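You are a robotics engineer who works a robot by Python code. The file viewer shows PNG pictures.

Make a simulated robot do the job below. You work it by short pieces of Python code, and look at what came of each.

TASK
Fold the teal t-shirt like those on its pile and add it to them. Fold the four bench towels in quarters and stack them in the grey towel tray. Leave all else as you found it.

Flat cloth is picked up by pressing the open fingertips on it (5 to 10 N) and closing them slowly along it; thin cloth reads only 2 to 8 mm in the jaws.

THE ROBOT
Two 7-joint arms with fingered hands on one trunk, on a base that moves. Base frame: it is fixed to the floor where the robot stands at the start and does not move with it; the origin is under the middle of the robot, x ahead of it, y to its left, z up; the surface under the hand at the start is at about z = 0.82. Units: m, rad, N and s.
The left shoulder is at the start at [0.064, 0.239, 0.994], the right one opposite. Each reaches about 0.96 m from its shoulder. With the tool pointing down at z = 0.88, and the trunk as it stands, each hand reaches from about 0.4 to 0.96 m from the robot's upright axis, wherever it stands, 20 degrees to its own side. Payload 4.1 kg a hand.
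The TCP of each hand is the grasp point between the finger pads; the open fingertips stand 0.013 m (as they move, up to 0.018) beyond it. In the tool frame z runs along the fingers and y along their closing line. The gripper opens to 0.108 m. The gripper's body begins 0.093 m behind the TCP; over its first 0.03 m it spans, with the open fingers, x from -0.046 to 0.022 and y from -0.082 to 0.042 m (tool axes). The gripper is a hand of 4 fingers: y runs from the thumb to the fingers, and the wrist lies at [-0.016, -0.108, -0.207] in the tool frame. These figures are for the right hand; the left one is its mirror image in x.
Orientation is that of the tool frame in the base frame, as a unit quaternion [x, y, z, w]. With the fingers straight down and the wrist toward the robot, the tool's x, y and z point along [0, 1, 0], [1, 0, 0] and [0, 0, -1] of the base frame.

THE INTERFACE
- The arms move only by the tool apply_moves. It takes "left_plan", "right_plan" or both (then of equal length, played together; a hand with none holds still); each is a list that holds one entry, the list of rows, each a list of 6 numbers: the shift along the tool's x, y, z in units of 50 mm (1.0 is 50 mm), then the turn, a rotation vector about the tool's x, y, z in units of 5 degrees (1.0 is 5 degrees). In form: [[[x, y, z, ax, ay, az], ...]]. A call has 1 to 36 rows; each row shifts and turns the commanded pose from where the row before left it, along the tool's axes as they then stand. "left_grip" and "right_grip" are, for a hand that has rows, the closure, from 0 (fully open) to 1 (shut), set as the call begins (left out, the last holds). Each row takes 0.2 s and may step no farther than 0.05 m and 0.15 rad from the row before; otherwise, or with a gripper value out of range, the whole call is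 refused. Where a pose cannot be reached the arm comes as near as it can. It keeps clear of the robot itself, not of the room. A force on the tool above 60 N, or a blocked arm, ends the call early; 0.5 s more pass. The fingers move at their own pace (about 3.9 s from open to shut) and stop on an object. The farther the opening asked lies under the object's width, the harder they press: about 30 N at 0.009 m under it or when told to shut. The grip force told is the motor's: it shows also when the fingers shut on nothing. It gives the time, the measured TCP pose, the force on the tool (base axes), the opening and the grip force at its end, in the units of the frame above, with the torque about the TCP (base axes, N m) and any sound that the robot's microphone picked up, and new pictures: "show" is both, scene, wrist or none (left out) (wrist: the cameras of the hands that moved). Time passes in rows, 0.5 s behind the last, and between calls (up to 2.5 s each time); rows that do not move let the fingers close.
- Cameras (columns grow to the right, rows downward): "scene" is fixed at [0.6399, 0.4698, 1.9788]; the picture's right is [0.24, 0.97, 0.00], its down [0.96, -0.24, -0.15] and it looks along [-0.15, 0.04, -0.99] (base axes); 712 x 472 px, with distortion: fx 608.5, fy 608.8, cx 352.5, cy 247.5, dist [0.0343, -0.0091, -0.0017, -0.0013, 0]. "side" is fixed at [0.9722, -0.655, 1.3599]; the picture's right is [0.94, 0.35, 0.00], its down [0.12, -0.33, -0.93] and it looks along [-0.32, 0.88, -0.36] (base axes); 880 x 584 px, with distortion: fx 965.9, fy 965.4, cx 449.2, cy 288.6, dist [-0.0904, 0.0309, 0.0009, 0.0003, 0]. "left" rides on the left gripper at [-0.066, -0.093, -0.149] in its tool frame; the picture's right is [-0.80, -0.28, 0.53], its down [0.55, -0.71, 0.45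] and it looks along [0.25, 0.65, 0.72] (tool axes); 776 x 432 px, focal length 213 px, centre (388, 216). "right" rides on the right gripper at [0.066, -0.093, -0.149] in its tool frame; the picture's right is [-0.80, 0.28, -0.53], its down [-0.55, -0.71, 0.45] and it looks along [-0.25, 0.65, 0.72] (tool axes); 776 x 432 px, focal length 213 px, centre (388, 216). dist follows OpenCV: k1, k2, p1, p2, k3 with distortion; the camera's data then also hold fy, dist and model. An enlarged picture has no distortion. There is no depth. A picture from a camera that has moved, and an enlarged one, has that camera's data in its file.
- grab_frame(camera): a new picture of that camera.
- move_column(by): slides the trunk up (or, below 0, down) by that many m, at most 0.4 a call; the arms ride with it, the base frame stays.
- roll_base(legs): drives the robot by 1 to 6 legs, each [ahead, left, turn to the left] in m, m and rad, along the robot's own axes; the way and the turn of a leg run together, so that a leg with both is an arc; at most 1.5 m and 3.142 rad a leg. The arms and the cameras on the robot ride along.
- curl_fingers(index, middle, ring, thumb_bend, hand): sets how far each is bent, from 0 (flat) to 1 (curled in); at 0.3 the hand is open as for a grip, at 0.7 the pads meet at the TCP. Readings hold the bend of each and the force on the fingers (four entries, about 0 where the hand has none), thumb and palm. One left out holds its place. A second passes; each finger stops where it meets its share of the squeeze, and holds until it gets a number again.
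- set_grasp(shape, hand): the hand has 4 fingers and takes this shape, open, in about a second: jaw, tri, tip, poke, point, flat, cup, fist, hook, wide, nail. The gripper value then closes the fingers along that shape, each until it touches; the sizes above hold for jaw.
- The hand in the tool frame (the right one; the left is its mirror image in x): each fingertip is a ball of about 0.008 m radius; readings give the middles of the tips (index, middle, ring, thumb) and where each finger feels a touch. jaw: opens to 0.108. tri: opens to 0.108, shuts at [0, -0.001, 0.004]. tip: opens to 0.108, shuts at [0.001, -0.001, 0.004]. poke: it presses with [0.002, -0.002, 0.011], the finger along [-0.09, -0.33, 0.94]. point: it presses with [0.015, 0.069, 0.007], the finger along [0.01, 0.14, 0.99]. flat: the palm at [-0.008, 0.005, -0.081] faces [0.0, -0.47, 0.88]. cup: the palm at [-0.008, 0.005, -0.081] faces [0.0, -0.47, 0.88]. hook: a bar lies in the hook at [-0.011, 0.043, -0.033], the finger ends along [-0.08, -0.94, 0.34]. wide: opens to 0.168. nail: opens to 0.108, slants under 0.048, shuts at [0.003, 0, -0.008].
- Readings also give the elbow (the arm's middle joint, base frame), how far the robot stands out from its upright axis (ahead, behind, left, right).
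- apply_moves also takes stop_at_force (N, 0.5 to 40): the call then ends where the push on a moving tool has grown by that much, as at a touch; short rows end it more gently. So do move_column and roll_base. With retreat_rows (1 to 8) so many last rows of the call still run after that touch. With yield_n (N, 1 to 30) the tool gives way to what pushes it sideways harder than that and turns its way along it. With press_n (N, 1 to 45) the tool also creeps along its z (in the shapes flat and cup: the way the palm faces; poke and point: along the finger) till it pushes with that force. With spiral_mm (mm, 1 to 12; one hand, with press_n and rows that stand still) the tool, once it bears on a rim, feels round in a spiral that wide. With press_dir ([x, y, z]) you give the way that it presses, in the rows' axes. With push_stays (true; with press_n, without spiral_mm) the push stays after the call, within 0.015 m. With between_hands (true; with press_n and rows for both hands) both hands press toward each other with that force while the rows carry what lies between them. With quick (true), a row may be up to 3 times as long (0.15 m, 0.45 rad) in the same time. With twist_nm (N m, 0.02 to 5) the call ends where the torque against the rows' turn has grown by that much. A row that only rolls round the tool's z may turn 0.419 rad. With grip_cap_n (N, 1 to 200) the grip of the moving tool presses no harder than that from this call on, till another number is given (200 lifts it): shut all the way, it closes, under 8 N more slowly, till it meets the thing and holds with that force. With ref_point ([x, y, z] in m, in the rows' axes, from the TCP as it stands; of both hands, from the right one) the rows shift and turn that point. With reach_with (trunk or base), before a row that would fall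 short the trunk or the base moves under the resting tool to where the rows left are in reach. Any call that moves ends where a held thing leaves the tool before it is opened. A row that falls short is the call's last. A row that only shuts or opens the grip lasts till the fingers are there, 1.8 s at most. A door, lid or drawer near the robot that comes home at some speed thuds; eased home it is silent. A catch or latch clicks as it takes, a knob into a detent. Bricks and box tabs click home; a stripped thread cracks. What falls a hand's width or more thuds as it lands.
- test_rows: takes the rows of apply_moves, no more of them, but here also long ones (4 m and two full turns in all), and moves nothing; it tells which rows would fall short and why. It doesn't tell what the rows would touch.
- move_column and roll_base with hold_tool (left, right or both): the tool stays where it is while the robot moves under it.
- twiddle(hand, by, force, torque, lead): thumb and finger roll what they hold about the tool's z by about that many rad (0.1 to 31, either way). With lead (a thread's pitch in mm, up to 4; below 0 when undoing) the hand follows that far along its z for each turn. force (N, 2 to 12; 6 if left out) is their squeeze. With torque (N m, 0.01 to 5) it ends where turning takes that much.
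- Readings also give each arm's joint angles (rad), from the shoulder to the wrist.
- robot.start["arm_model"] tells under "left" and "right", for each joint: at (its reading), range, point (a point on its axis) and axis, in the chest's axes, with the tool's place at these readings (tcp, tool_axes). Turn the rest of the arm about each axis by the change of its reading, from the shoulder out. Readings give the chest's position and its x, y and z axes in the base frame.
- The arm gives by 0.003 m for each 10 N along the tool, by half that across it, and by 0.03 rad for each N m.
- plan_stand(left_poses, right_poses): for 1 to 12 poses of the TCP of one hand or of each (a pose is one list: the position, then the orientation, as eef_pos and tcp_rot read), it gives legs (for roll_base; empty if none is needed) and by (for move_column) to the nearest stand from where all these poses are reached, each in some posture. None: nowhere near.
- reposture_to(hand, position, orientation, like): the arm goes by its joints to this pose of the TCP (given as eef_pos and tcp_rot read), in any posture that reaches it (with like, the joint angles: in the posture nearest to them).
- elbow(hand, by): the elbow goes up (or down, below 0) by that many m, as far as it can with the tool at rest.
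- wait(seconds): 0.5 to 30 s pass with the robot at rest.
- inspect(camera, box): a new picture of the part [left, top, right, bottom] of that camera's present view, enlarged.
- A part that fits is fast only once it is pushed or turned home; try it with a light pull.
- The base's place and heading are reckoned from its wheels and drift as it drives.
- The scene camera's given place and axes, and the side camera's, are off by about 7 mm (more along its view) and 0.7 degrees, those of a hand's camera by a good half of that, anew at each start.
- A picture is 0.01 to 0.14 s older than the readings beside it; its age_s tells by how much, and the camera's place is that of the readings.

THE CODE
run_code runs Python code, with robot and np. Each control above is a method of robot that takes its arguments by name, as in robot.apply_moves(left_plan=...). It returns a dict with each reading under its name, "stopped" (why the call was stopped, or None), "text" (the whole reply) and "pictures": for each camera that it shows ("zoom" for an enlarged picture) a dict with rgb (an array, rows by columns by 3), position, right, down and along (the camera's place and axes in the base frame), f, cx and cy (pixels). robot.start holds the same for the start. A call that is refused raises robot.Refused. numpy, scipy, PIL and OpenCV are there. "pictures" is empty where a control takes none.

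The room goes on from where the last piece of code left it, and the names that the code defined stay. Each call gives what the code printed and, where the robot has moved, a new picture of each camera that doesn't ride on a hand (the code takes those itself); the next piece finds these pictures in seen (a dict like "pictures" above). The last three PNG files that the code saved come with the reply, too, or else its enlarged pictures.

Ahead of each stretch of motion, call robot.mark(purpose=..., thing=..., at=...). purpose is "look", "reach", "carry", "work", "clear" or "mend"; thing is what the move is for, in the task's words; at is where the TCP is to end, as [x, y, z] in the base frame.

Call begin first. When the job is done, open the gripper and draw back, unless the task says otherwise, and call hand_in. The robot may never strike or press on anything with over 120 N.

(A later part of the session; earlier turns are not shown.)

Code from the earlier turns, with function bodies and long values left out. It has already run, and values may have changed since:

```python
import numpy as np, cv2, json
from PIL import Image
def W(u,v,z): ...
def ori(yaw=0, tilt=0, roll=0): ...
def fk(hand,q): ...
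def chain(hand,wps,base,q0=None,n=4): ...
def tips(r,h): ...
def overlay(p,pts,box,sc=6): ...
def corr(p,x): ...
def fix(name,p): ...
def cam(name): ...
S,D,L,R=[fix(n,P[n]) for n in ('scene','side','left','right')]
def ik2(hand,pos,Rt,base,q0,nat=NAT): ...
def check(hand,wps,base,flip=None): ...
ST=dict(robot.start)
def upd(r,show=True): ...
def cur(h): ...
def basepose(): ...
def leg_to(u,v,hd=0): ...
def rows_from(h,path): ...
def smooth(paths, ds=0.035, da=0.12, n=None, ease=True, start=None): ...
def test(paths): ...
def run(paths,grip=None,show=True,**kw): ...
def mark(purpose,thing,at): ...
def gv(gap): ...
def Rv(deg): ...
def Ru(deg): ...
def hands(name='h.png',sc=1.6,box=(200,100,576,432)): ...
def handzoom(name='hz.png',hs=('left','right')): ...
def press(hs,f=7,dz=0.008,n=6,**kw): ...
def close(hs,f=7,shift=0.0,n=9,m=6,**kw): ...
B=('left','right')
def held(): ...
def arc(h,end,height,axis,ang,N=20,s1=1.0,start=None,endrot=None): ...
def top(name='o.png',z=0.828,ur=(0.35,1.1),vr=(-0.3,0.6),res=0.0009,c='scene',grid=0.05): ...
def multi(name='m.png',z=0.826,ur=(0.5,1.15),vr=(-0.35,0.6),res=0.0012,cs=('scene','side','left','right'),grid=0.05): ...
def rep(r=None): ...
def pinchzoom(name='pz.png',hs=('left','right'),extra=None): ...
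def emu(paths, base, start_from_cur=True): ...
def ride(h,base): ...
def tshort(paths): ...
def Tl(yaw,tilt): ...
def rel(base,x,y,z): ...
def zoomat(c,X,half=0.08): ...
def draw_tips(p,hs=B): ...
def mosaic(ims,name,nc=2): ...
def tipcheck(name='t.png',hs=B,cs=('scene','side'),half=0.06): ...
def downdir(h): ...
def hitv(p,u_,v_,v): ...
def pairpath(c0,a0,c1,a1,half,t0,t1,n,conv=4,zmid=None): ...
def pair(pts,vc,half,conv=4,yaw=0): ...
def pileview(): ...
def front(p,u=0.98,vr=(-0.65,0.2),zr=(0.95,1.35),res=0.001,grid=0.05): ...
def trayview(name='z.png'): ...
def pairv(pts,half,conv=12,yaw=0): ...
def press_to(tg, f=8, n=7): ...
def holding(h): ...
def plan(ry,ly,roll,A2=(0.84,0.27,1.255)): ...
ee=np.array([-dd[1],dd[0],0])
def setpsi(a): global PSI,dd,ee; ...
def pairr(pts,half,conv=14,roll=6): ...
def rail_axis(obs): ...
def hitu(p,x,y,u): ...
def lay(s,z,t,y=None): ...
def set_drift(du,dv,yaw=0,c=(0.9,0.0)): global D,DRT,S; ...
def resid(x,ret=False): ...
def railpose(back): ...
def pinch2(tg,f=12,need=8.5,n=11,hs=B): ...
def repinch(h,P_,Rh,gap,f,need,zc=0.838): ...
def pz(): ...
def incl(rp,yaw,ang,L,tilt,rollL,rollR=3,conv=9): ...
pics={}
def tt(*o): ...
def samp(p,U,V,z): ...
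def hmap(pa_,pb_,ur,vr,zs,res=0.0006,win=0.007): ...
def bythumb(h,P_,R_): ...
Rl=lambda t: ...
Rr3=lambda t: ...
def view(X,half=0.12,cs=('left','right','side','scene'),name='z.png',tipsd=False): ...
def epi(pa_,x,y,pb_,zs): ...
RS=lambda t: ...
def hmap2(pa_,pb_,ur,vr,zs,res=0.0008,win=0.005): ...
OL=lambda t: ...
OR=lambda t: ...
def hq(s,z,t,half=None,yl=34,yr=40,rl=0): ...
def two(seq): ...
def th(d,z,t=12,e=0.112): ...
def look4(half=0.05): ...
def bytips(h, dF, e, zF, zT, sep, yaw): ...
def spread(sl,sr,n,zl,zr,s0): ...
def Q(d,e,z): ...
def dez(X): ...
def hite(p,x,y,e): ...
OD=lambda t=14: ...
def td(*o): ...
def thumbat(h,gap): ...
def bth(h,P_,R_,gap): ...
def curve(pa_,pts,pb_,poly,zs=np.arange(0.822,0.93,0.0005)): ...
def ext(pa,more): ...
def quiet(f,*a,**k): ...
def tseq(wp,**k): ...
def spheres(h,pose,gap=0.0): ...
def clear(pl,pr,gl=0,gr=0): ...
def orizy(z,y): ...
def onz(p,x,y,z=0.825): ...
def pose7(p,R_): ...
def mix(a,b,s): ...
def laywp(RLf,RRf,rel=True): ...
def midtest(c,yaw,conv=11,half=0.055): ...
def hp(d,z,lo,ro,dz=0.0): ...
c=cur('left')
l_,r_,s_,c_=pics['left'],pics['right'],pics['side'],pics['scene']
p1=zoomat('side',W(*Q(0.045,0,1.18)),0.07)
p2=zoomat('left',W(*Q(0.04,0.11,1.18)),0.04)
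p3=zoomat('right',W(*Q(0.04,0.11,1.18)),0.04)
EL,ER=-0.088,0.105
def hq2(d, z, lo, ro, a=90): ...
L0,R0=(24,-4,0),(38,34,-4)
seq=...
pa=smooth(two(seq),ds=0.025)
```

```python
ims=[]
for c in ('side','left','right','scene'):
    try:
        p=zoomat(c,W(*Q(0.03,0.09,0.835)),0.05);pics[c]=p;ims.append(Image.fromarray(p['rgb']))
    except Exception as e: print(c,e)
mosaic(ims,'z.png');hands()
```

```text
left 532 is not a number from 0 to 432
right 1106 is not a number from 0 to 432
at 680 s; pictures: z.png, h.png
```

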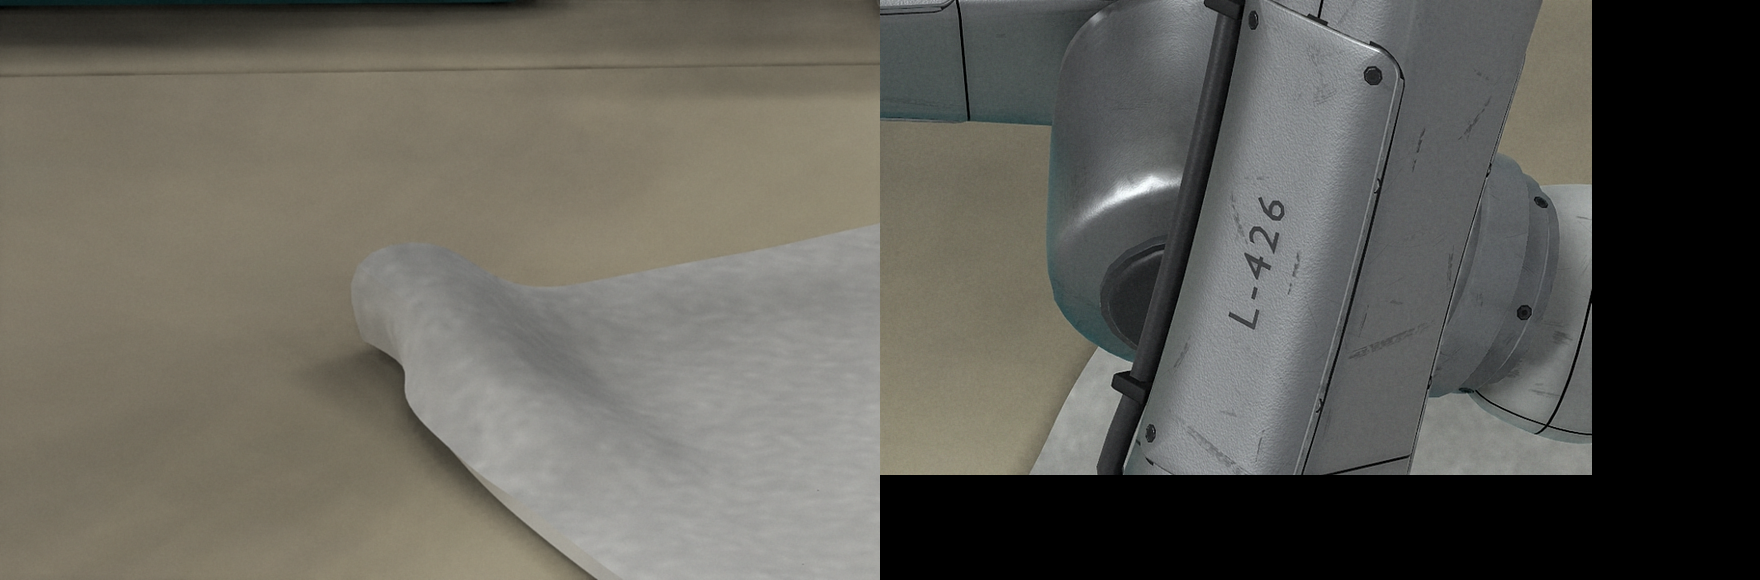

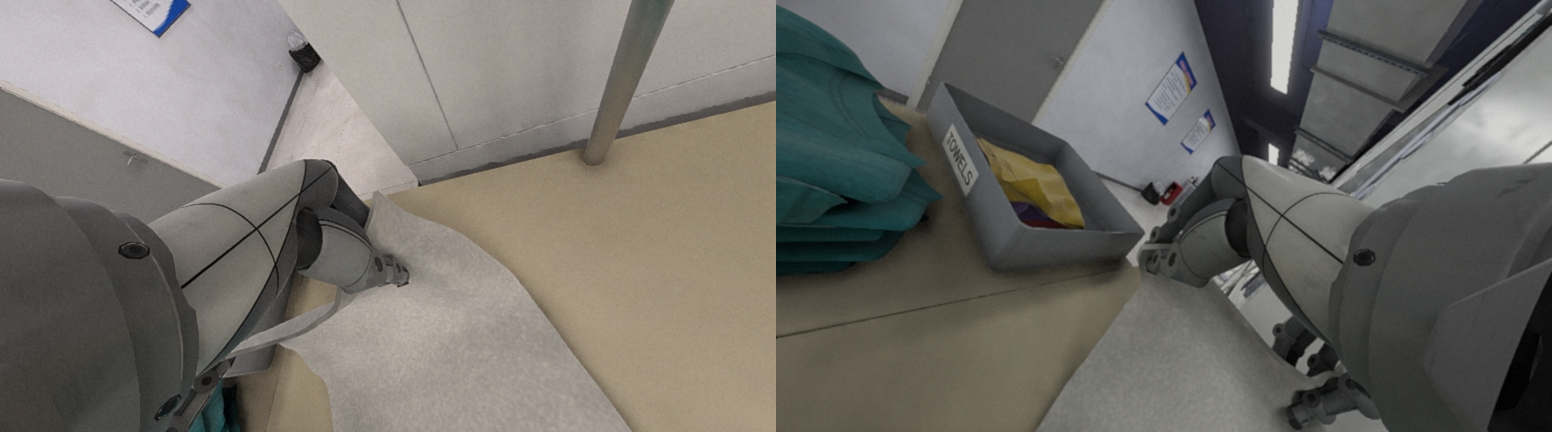

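```python
s_=pics['side']
for x,y,z in [(365,345,0.822),(352,295,0.832),(410,243,0.843),(405,400,0.824),(470,470,0.824),(597,578,0.822),(540,288,0.825),(878,225,0.825)]: print((x,y),onz(s_,x,y,z))
view(Q(0.08,-0.03,0.83),0.12,cs=('side','scene'))
s2,c2=pics['side'],pics['scene']
```

```text
(365, 345) [0.0188 0.1025 0.822 ]
(352, 295) [0.0178 0.1063 0.832 ]
(410, 243) [0.029  0.1018 0.843 ]
(405, 400) [0.0091 0.0672 0.824 ]
(470, 470) [0.0027 0.0284 0.824 ]
(597, 578) [ 0.0001 -0.0263  0.822 ]
(540, 288) [0.0631 0.1071 0.825 ]
(878, 225) [0.1461 0.1055 0.825 ]
at 680 s; pictures: z.png
```

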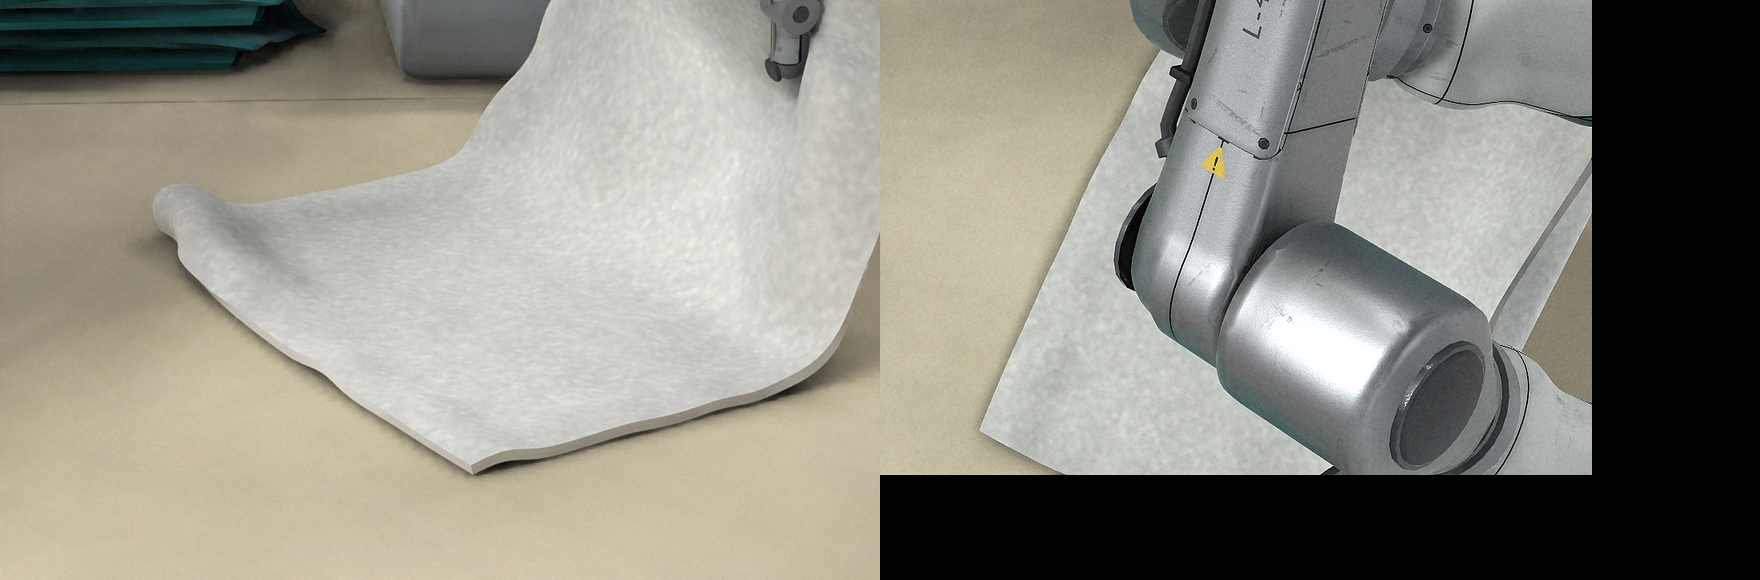

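```python
print('R corner',onz(s2,472,465),onz(c2,100,431))
for x,y in [(400,420),(330,372),(270,335),(215,292),(180,255)]: print(onz(s2,x,y,0.824))
print('scene');
for x,y in [(1020,333),(1055,255),(1090,180),(1130,105),(1160,52)]: print(onz(c2,x-880,y,0.826))
print('right edge');
for x,y in [(560,447),(680,415),(780,382)]: print(onz(s2,x,y,0.825))
print('left edge')
for x,y in [(250,204),(350,185),(430,165)]: print(onz(s2,x,y,0.825))
```

```text
R corner [ 0.0052 -0.1685  0.825 ] [ 0.0047 -0.1714  0.825 ]
[ 0.0042 -0.1199  0.824 ]
[ 0.004 -0.068  0.824]
[ 0.0018 -0.0245  0.824 ]
[0.0044 0.0261 0.824 ]
[0.0114 0.0697 0.824 ]
scene
[ 0.0016 -0.1192  0.826 ]
[ 0.0005 -0.0766  0.826 ]
[ 0.     -0.0348  0.826 ]
[0.0019 0.0085 0.826 ]
[0.004  0.0397 0.826 ]
right edge
[ 0.0429 -0.1713  0.825 ]
[ 0.0999 -0.1698  0.825 ]
[ 0.1533 -0.1636  0.825 ]
left edge
[0.0669 0.1064 0.825 ]
[0.1188 0.1058 0.825 ]
[0.1649 0.1106 0.825 ]
at 680 s; pictures: none, as the robot has not moved
```

```python
EL,ER=-0.113,0.08
seq=[hq2(0.225,0.99,L0,R0,102),hq2(0.238,1.012,L0,R0,105)]
pa=smooth(two(seq),ds=0.015)
mark('mend','white towel',seq[-1][0][0])
if tshort(pa):
    r=run(pa)
    view(Q(0.1,-0.03,0.85),0.13,cs=('side','scene','left'))
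```

```text
6 left hand would fall short: row 2, 3 (row 2: the arm is stretched; short by 0.005 m and 0.0 rad; the last pose is in reach with the trunk moved by -0.05 m; with reach_with the robot looks for a place from which the rows are in reach)
at 680 s; pictures: scene, side
```

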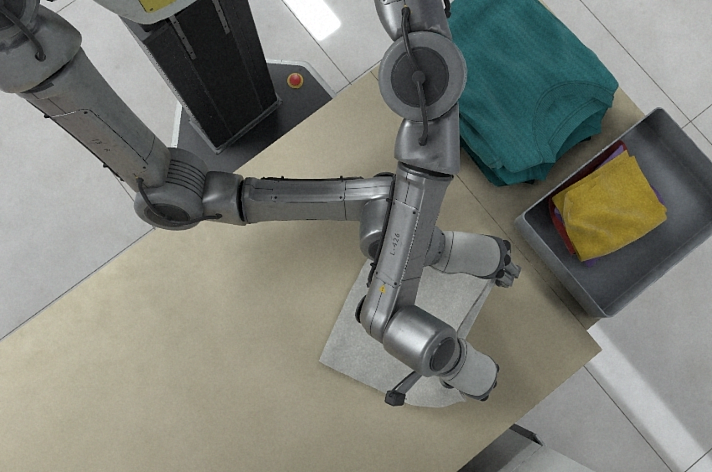

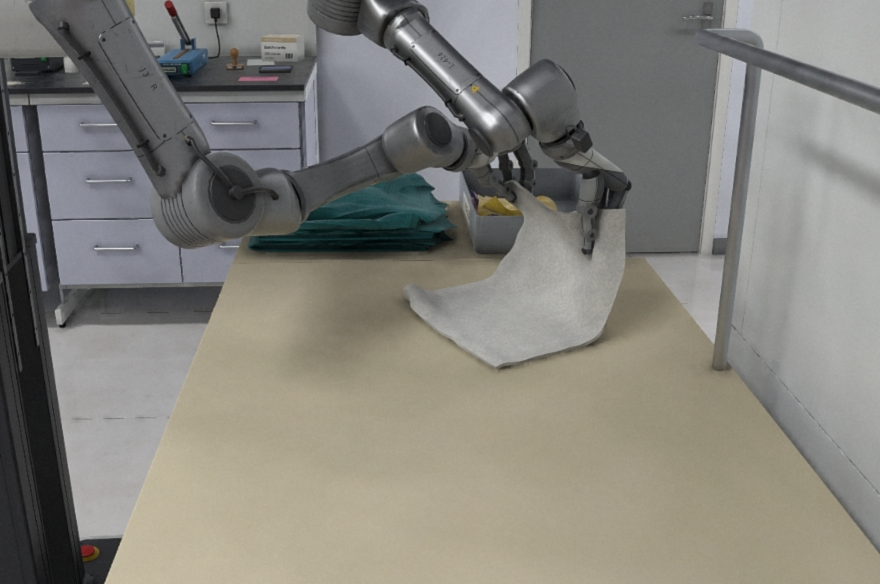

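```python
EL,ER=-0.098,0.095
L0=(21,5,0);R0=(38,37,-4)
seq=[hq2(0.222,0.995,(22,1,0),R0,102),hq2(0.23,1.022,L0,R0,105)]
pa=smooth(two(seq),ds=0.015)
mark('mend','white towel',seq[-1][0][0])
if tshort(pa):
    r=run(pa)
    view(Q(0.1,-0.03,0.85),0.13,cs=('side','scene','left'))
```

```text
6 every row is in reach
t 682.1 stopped None
  l [0.9462 0.2217 0.9952] F [-1.2  1.4  1.8] gap 0.0 sep 0.0116 0.0130 lowtip 0.9812 elb [0.62 0.42 1.36] q [ 1.6  0.  -2.1  1.   1.1 -1.   2. ]
  r [0.8717 0.3998 1.0228] F [ 1.8 -0.1 -0.7] gap 0.0 sep 0.0102 0.0105 lowtip 1.0070 elb [0.44 0.06 1.06] q [ 0.5  0.1 -0.7  1.5 -0.1 -0.5  0.5]
at 682 s; pictures: scene, side, z.png
```

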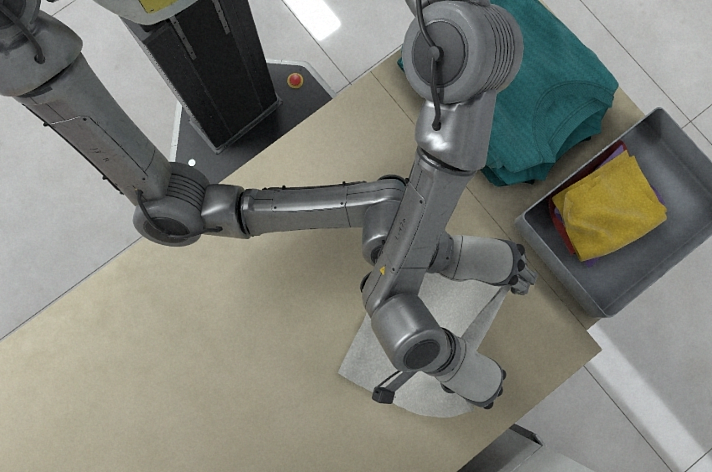

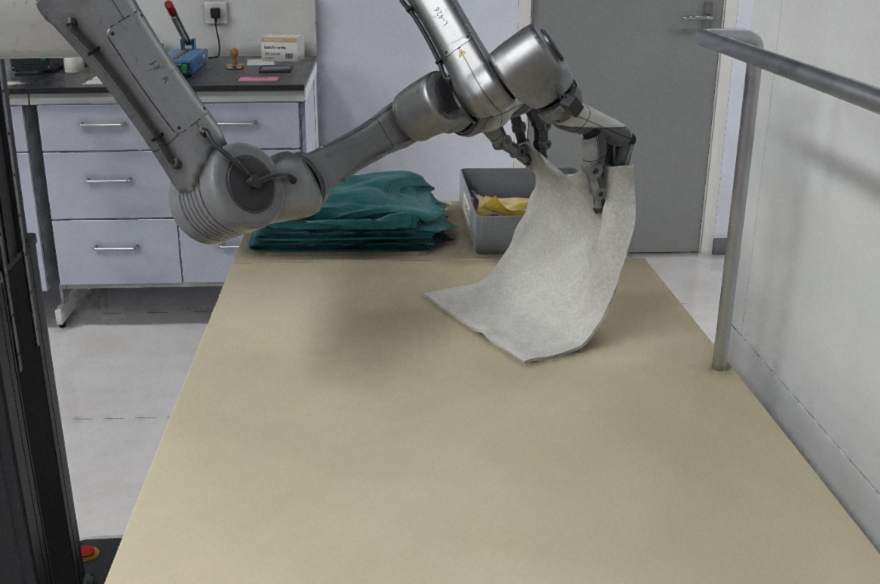

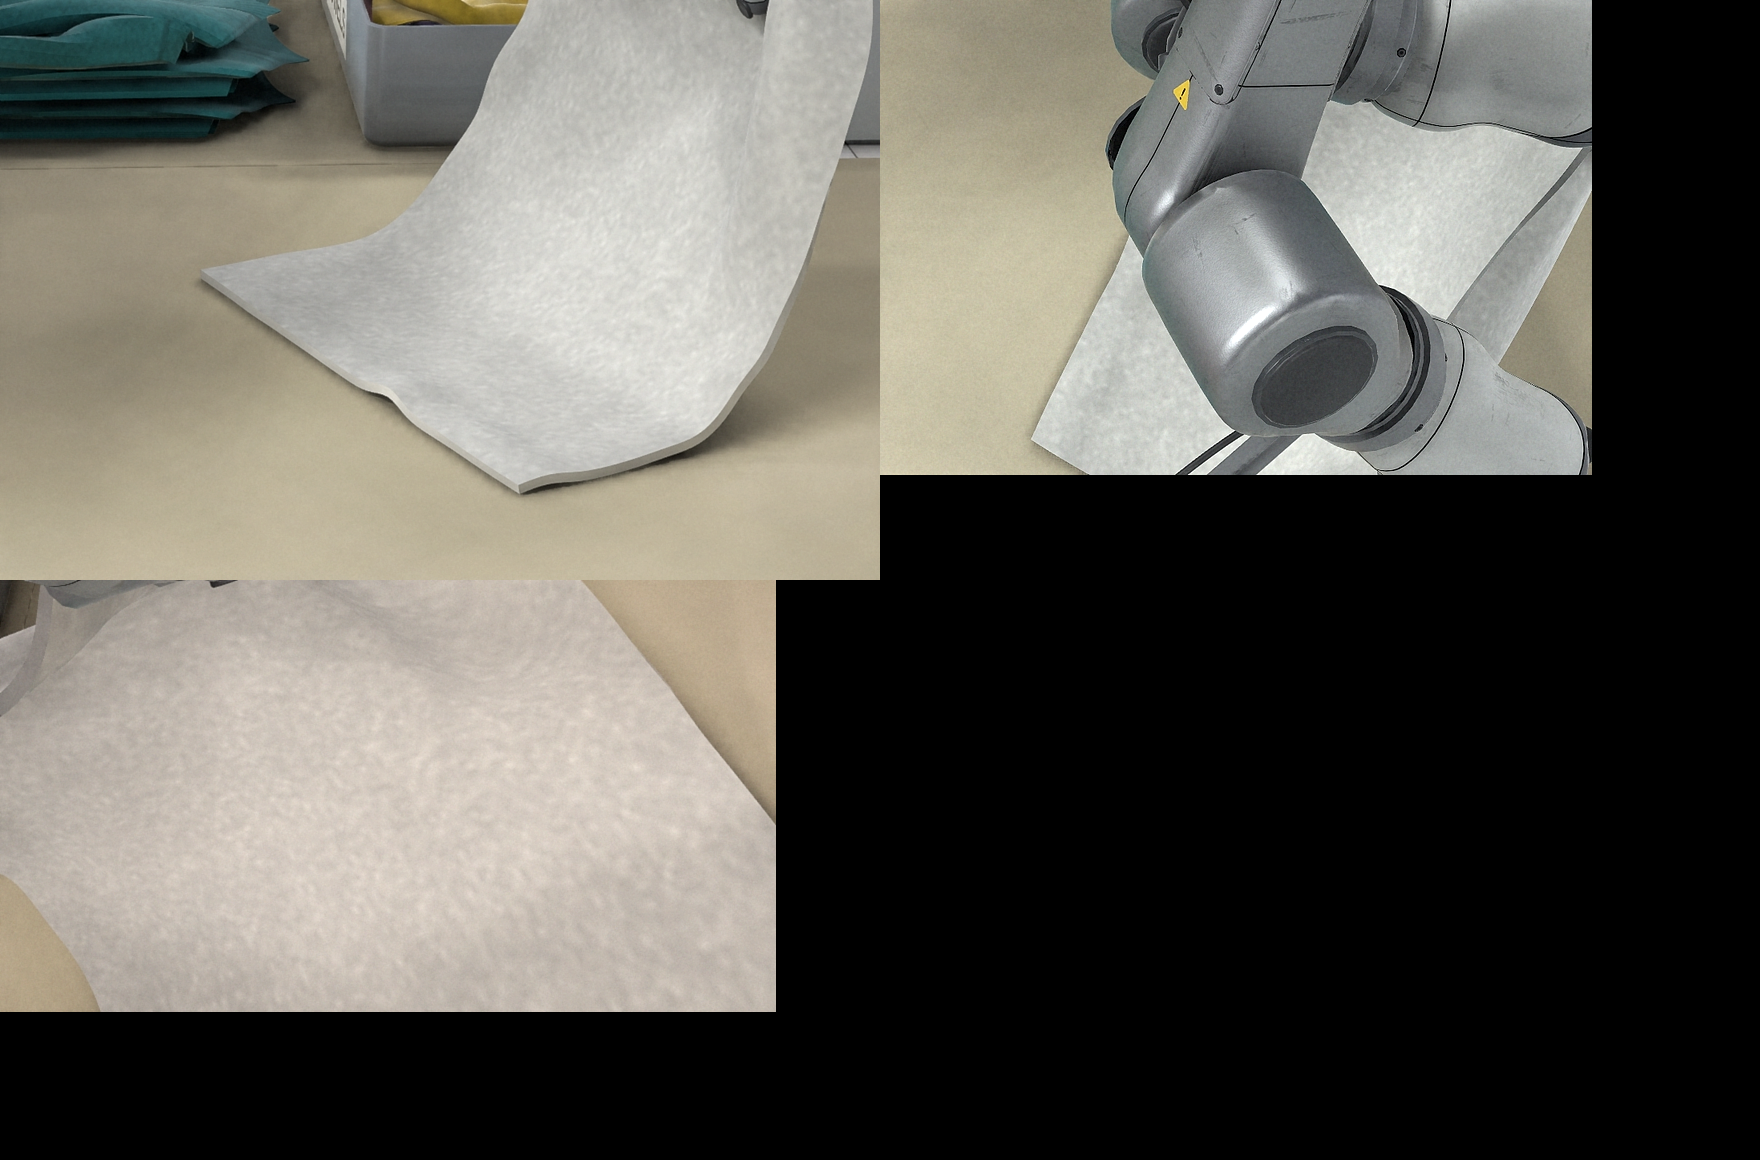

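```python
s2,c2=pics['side'],pics['scene']
a=onz(s2,201,271);b=onz(s2,519,486);b2=onz(c2,1031-880,437);print(a,b,b2,onz(s2,350,241),onz(s2,660,445))
A=Q(*a);Bq=Q(*((b+b2)/2));e_=(A-Bq);print(np.linalg.norm(e_))
psi=np.degrees(np.arctan2(e_[1],e_[0]))-90;print(psi)
P0=(A+Bq)/2;P0[2]=0;setpsi(psi);print(P0,[dez(W(*cur(h)[0])) for h in B])
look=[zoomat('right',tips(ST,'right')[3],0.04),zoomat('side',tips(ST,'right')[3],0.04),zoomat('side',tips(ST,'left')[3],0.07),zoomat('left',tips(ST,'left')[3],0.06)]
mosaic([Image.fromarray(p['rgb']) for p in look],'z.png')
```

```text
[0.0503 0.1005 0.825 ] [ 0.0454 -0.1733  0.825 ] [ 0.0446 -0.1742  0.825 ] [0.1349 0.1013 0.825 ] [ 0.1207 -0.1686  0.825 ]
0.2743012076167366
23.19287206539323
[0.7602 0.2039 0.    ] [array([ 0.1781, -0.0569,  0.9952]), array([0.1797, 0.1362, 1.0228])]
at 682 s; pictures: z.png
```

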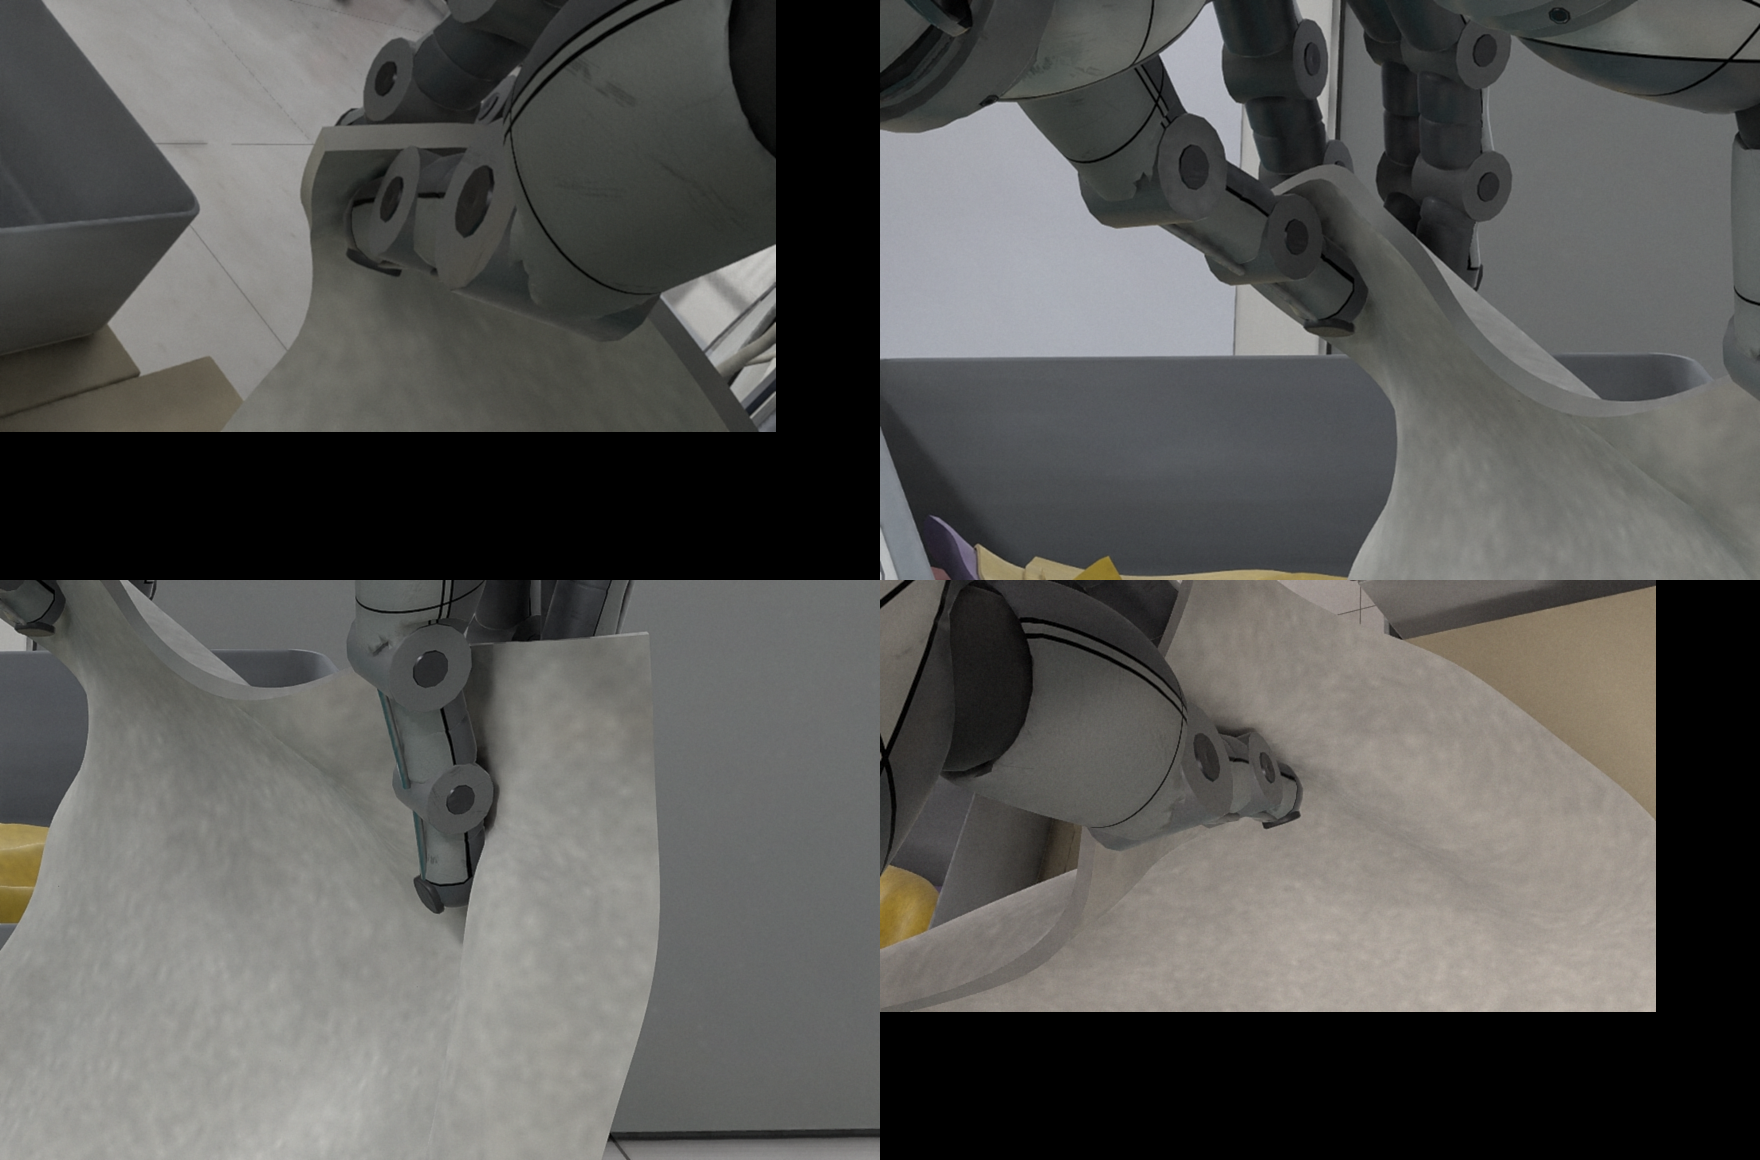

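```python
EL,ER=-0.082,0.116
def arc(a,rR=0.147,rL=0.118,c=(0.172,0.832),lo=(21,6,0),ro=(38,40,-4)):
    ca,sa=np.cos(np.radians(a)),np.sin(np.radians(a))
    return (Q(c[0]-rL*ca,EL,c[1]+rL*sa),ori(*lo)),(Q(c[0]-rR*ca,ER,c[1]+rR*sa),ori(*ro))
seq=[((Q(0.182,-0.07,0.965),ori(20,7,0)),(Q(0.184,0.126,0.993),ori(38,38,-4))),arc(92,0.13,0.102,lo=(19,9,0)),arc(70,0.135,0.107,lo=(20,8,0)),arc(45,0.142,0.113),arc(22,0.147,0.118)]
pa=smooth(two(seq),ds=0.02)
print(min(clear(a,b) for a,b in zip(pa['left'],pa['right'])))
mark('work','white towel',seq[-1][0][0])
if tshort(pa):
    r=run(pa)
    view(Q(0.08,0.0,0.84),0.15)
```

```text
(0.016, 'housing', 'housing')
14 left hand would fall short: row 4 (row 4: the arm would meet the other arm; short by 0.008 m and 0.017 rad; the last pose is in reach with the trunk moved by -0.1 m; with reach_with the robot looks for a place from which the rows are in reach)
at 682 s; pictures: scene, side
```

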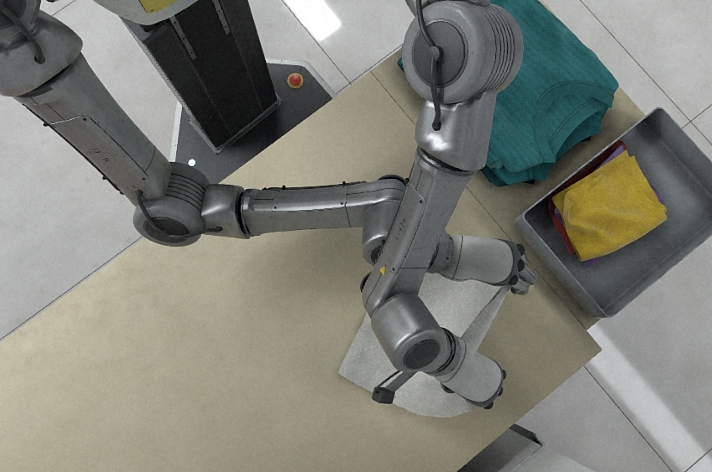

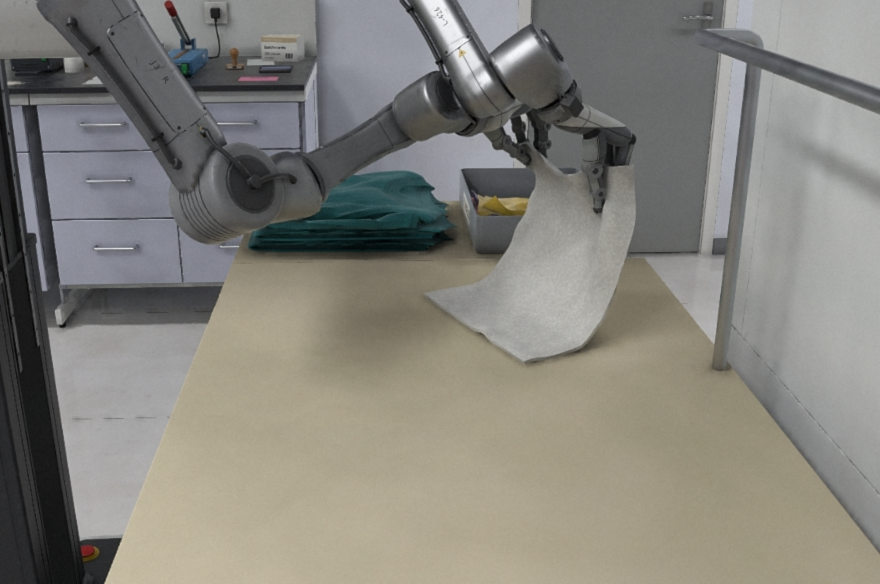

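```python
best=None
for lo,ro in [((20,4,0),(38,44,-4)),((18,3,0),(36,44,-4)),((20,6,0),(34,46,-4)),((16,2,0),(38,42,-4))]:
    seq=[((Q(0.178,-0.07,0.967),ori(*lo)),(Q(0.182,0.126,0.993),ori(*ro))),arc(88,0.13,0.104,lo=lo,ro=ro),arc(68,0.135,0.108,lo=lo,ro=ro),arc(45,0.142,0.113,lo=(21,6,0),ro=ro),arc(22,0.147,0.118,ro=(39,42,-4))]
    pa=smooth(two(seq),ds=0.02)
    v,t=quiet(tshort,pa);print(lo,ro,min(clear(a,b) for a,b in zip(pa['left'],pa['right'])),t[:130])
    if v and best is None: best=pa
if best:
    r=run(best)
    view(Q(0.08,0.0,0.84),0.15)
```

```text
(20, 4, 0) (38, 44, -4) (0.03, 'housing', 'housing') 14 left hand would fall short: row 4 (row 4: the arm is stretched; short by 0.009 m and 0.0 rad; the last pose is in reach with th
(18, 3, 0) (36, 44, -4) (0.033, 'housing', 'housing') 14 left hand would fall short: row 4 (row 4: the arm would meet the robot's body; short by 0.004 m and 0.0 rad; the last pose is i
(20, 6, 0) (34, 46, -4) (0.034, 'housing', 'housing') 14 left hand would fall short: row 4 (row 4: the arm would meet the robot's body; short by 0.004 m and 0.0 rad; the last pose is i
(16, 2, 0) (38, 42, -4) (0.029, 'housing', 'housing') 14 every row is in reach

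t 685.8 stopped None
  l [0.8504 0.1523 0.8776] F [-1.8  1.3  2.3] gap 0.0 sep 0.0116 0.0130 lowtip 0.8635 elb [0.56 0.38 1.23] q [ 1.2 -0.2 -2.   0.7  0.8 -1.2  2.1]
  r [0.7487 0.3238 0.8873] F [ 1.4 -1.5  1.1] gap 0.0 sep 0.0102 0.0105 lowtip 0.8712 elb [0.28 0.03 1.01] q [ 0.   0.2 -0.7  1.5 -0.3 -0.1  0.4]
at 686 s; pictures: scene, side, z.png
```

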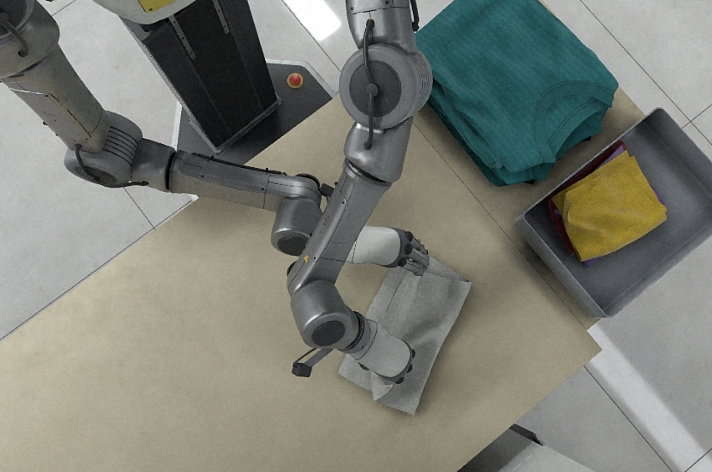

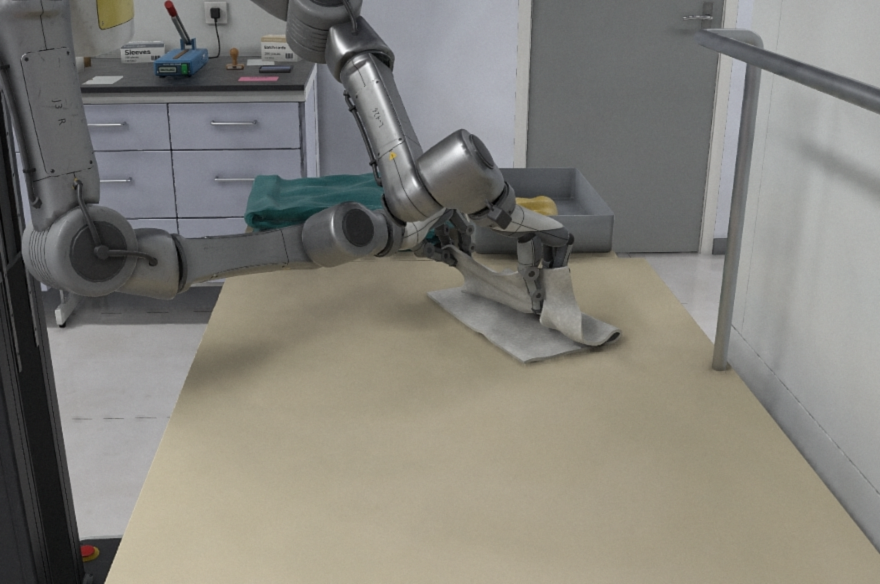

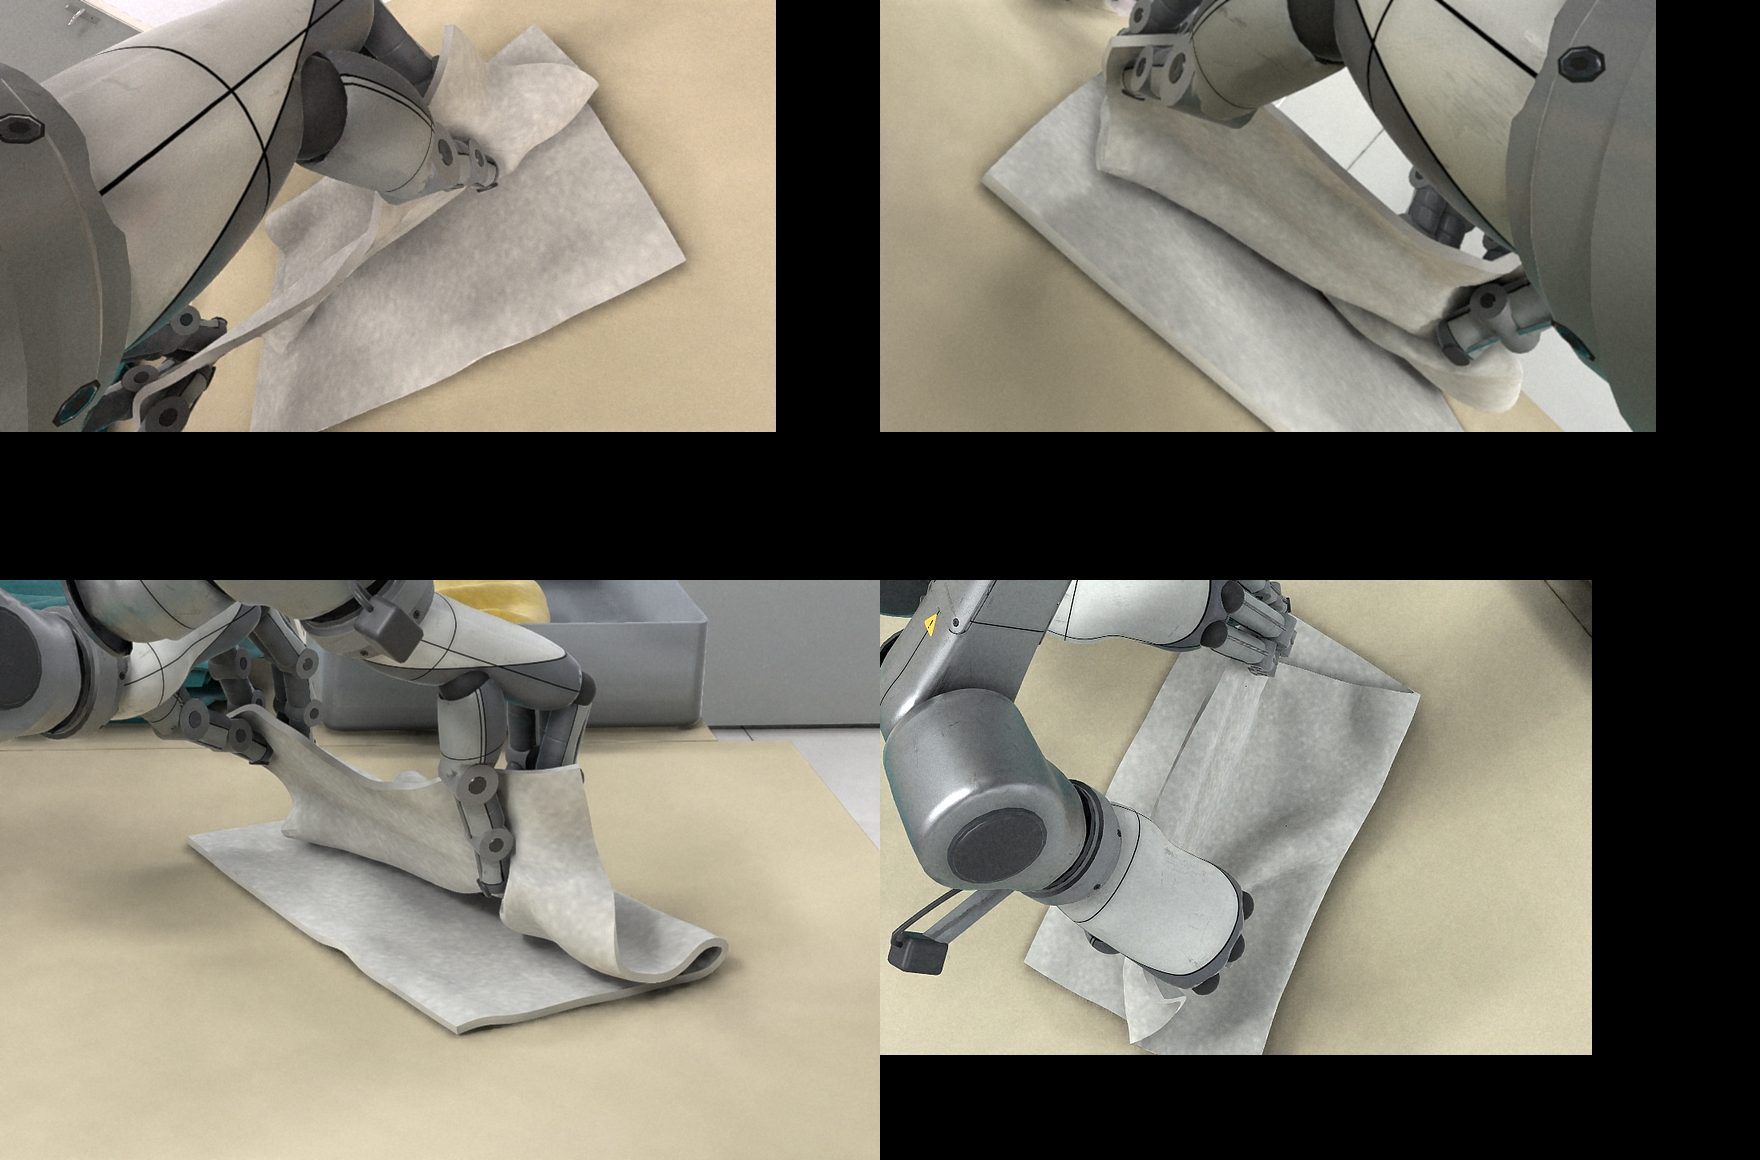

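```python
l_,r_,s_,c_=pics['left'],pics['right'],pics['side'],pics['scene']
print('bot corners',onz(s_,190,257),onz(s_,458,447),onz(l_,686,261),onz(r_,983-880,180))
print('fold L',onz(c_,1420-880,694-580,0.835),'fold mid',onz(c_,1330-880,885-580,0.835),'fold R',onz(c_,1263-880,1052-580,0.835));td((l_,535,26),(s_,727,368))
print('right edge sag');td((l_,598,86),(s_,640,400),(c_,1131-880,1044-580))
print('top R corner');td((l_,452,25),(s_,581,187))
print('left valley');td((r_,1098-880,165),(s_,283,250))
for h in B: print([dez(x).tolist() for x in tips(ST,h)])
```

```text
bot corners [0.0072 0.1379 0.825 ] [ 0.0012 -0.1363  0.825 ] [-0.0067 -0.1365  0.825 ] [-0.0015  0.1392  0.825 ]
fold L [0.1488 0.1226 0.835 ] fold mid [ 0.1491 -0.0107  0.835 ] fold R [ 0.1558 -0.1206  0.835 ]
[ 0.1523 -0.1431  0.8359] [0.0018 0.0018]
right edge sag
[ 0.0842 -0.1537  0.8364] [0.0042 0.0071 0.0031]
top R corner
[ 0.0762 -0.1175  0.9337] [0.0019 0.0019]
left valley
[0.0451 0.1028 0.8328] [0.0016 0.0016]
[[0.0622, -0.0924, 0.8733], [0.0644, -0.0731, 0.8732], [0.0642, -0.0547, 0.8772], [0.0511, -0.0824, 0.8715]]
[[0.0384, 0.1259, 0.8851], [0.044, 0.103, 0.8865], [0.0437, 0.088, 0.8888], [0.0329, 0.1147, 0.8792]]
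at 686 s; pictures: none, as the robot has not moved
```

```python
EL,ER=-0.066,0.132
res=[]
for lo,ro in [((16,2,0),(38,42,-4)),((10,2,0),(36,44,-4)),((10,6,0),(34,48,-4)),((5,0,0),(36,44,-4)),((12,2,-6),(32,48,-4)),((5,5,0),(32,48,-4))]:
    mid=dict(lo=(16,3,0),ro=(38,42,-4))
    seq=[arc(50,0.15,0.12,c=(0.155,0.832),**mid),arc(85,0.158,0.128,c=(0.158,0.832),lo=lo,ro=ro),((Q(0.203,EL,0.948),ori(*lo)),(Q(0.205,ER,0.976),ori(*ro))),
         arc(78,0.143,0.114,c=(0.175,0.832),lo=lo,ro=ro),arc(50,0.15,0.12,c=(0.172,0.832),**mid),arc(22,0.153,0.123,c=(0.17,0.832),lo=(21,7,0),ro=(39,42,-4))]
    pa=smooth(two(seq),ds=0.025)
    v,t=quiet(tshort,pa);print(lo,ro,min(clear(a,b) for a,b in zip(pa['left'],pa['right'])),t[:130]);res.append((v,pa))
```

```text
(16, 2, 0) (38, 42, -4) (0.046, 'housing', 'housing') 21 every row is in reach

(10, 2, 0) (36, 44, -4) (0.052, 'housing', 'flange') 21 every row is in reach

(10, 6, 0) (34, 48, -4) (0.053, 'housing', 'flange') 21 every row is in reach

(5, 0, 0) (36, 44, -4) (0.053, 'housing', 'flange') 21 every row is in reach

(12, 2, -6) (32, 48, -4) (0.054, 'housing', 'housing') 21 every row is in reach

(5, 5, 0) (32, 48, -4) (0.053, 'housing', 'flange') 21 every row is in reach
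at 686 s; pictures: scene, side
```

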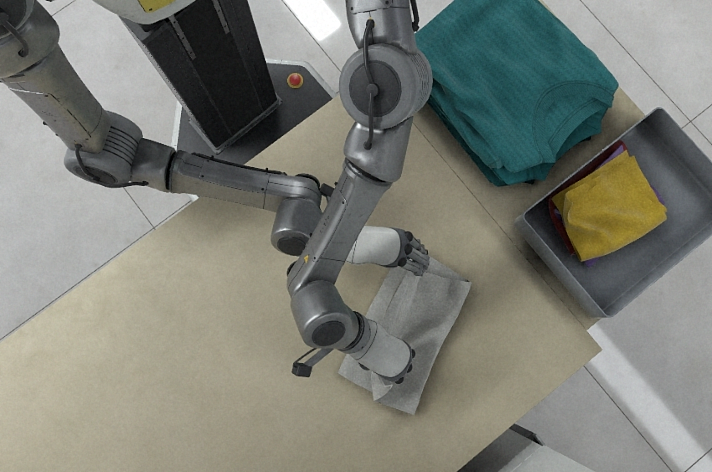

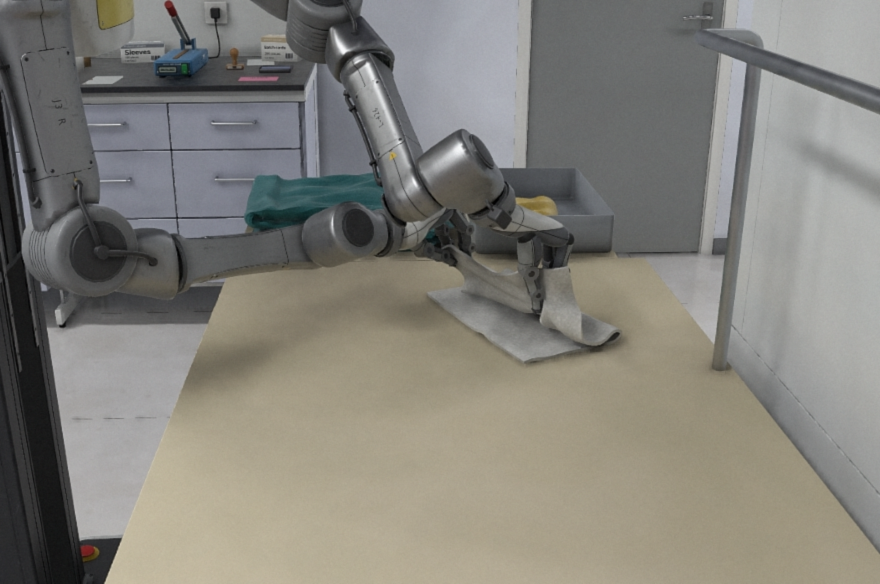

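```python
lo,ro=(14,3,0),(37,43,-4);mid=dict(lo=(17,4,0),ro=(38,42,-4))
seq=[arc(50,0.155,0.125,c=(0.155,0.832),**mid),arc(85,0.163,0.133,c=(0.158,0.832),lo=lo,ro=ro),((Q(0.195,EL,0.958),ori(*lo)),(Q(0.197,ER,0.987),ori(*ro))),((Q(0.214,EL,0.944),ori(*lo)),(Q(0.218,ER,0.972),ori(*ro)))]
pa=smooth(two(seq),ds=0.025)
mark('mend','white towel',seq[-1][0][0])
if tshort(pa):
    r=run(pa)
    view(Q(0.14,0.0,0.86),0.15)
```

```text
12 left hand would fall short: row 12 (row 12: the arm is stretched; short by 0.009 m and 0.0 rad; the last pose is in reach with the trunk moved by -0.05 m; with reach_with the robot looks for a place from which the rows are in reach)
at 686 s; pictures: scene, side
```

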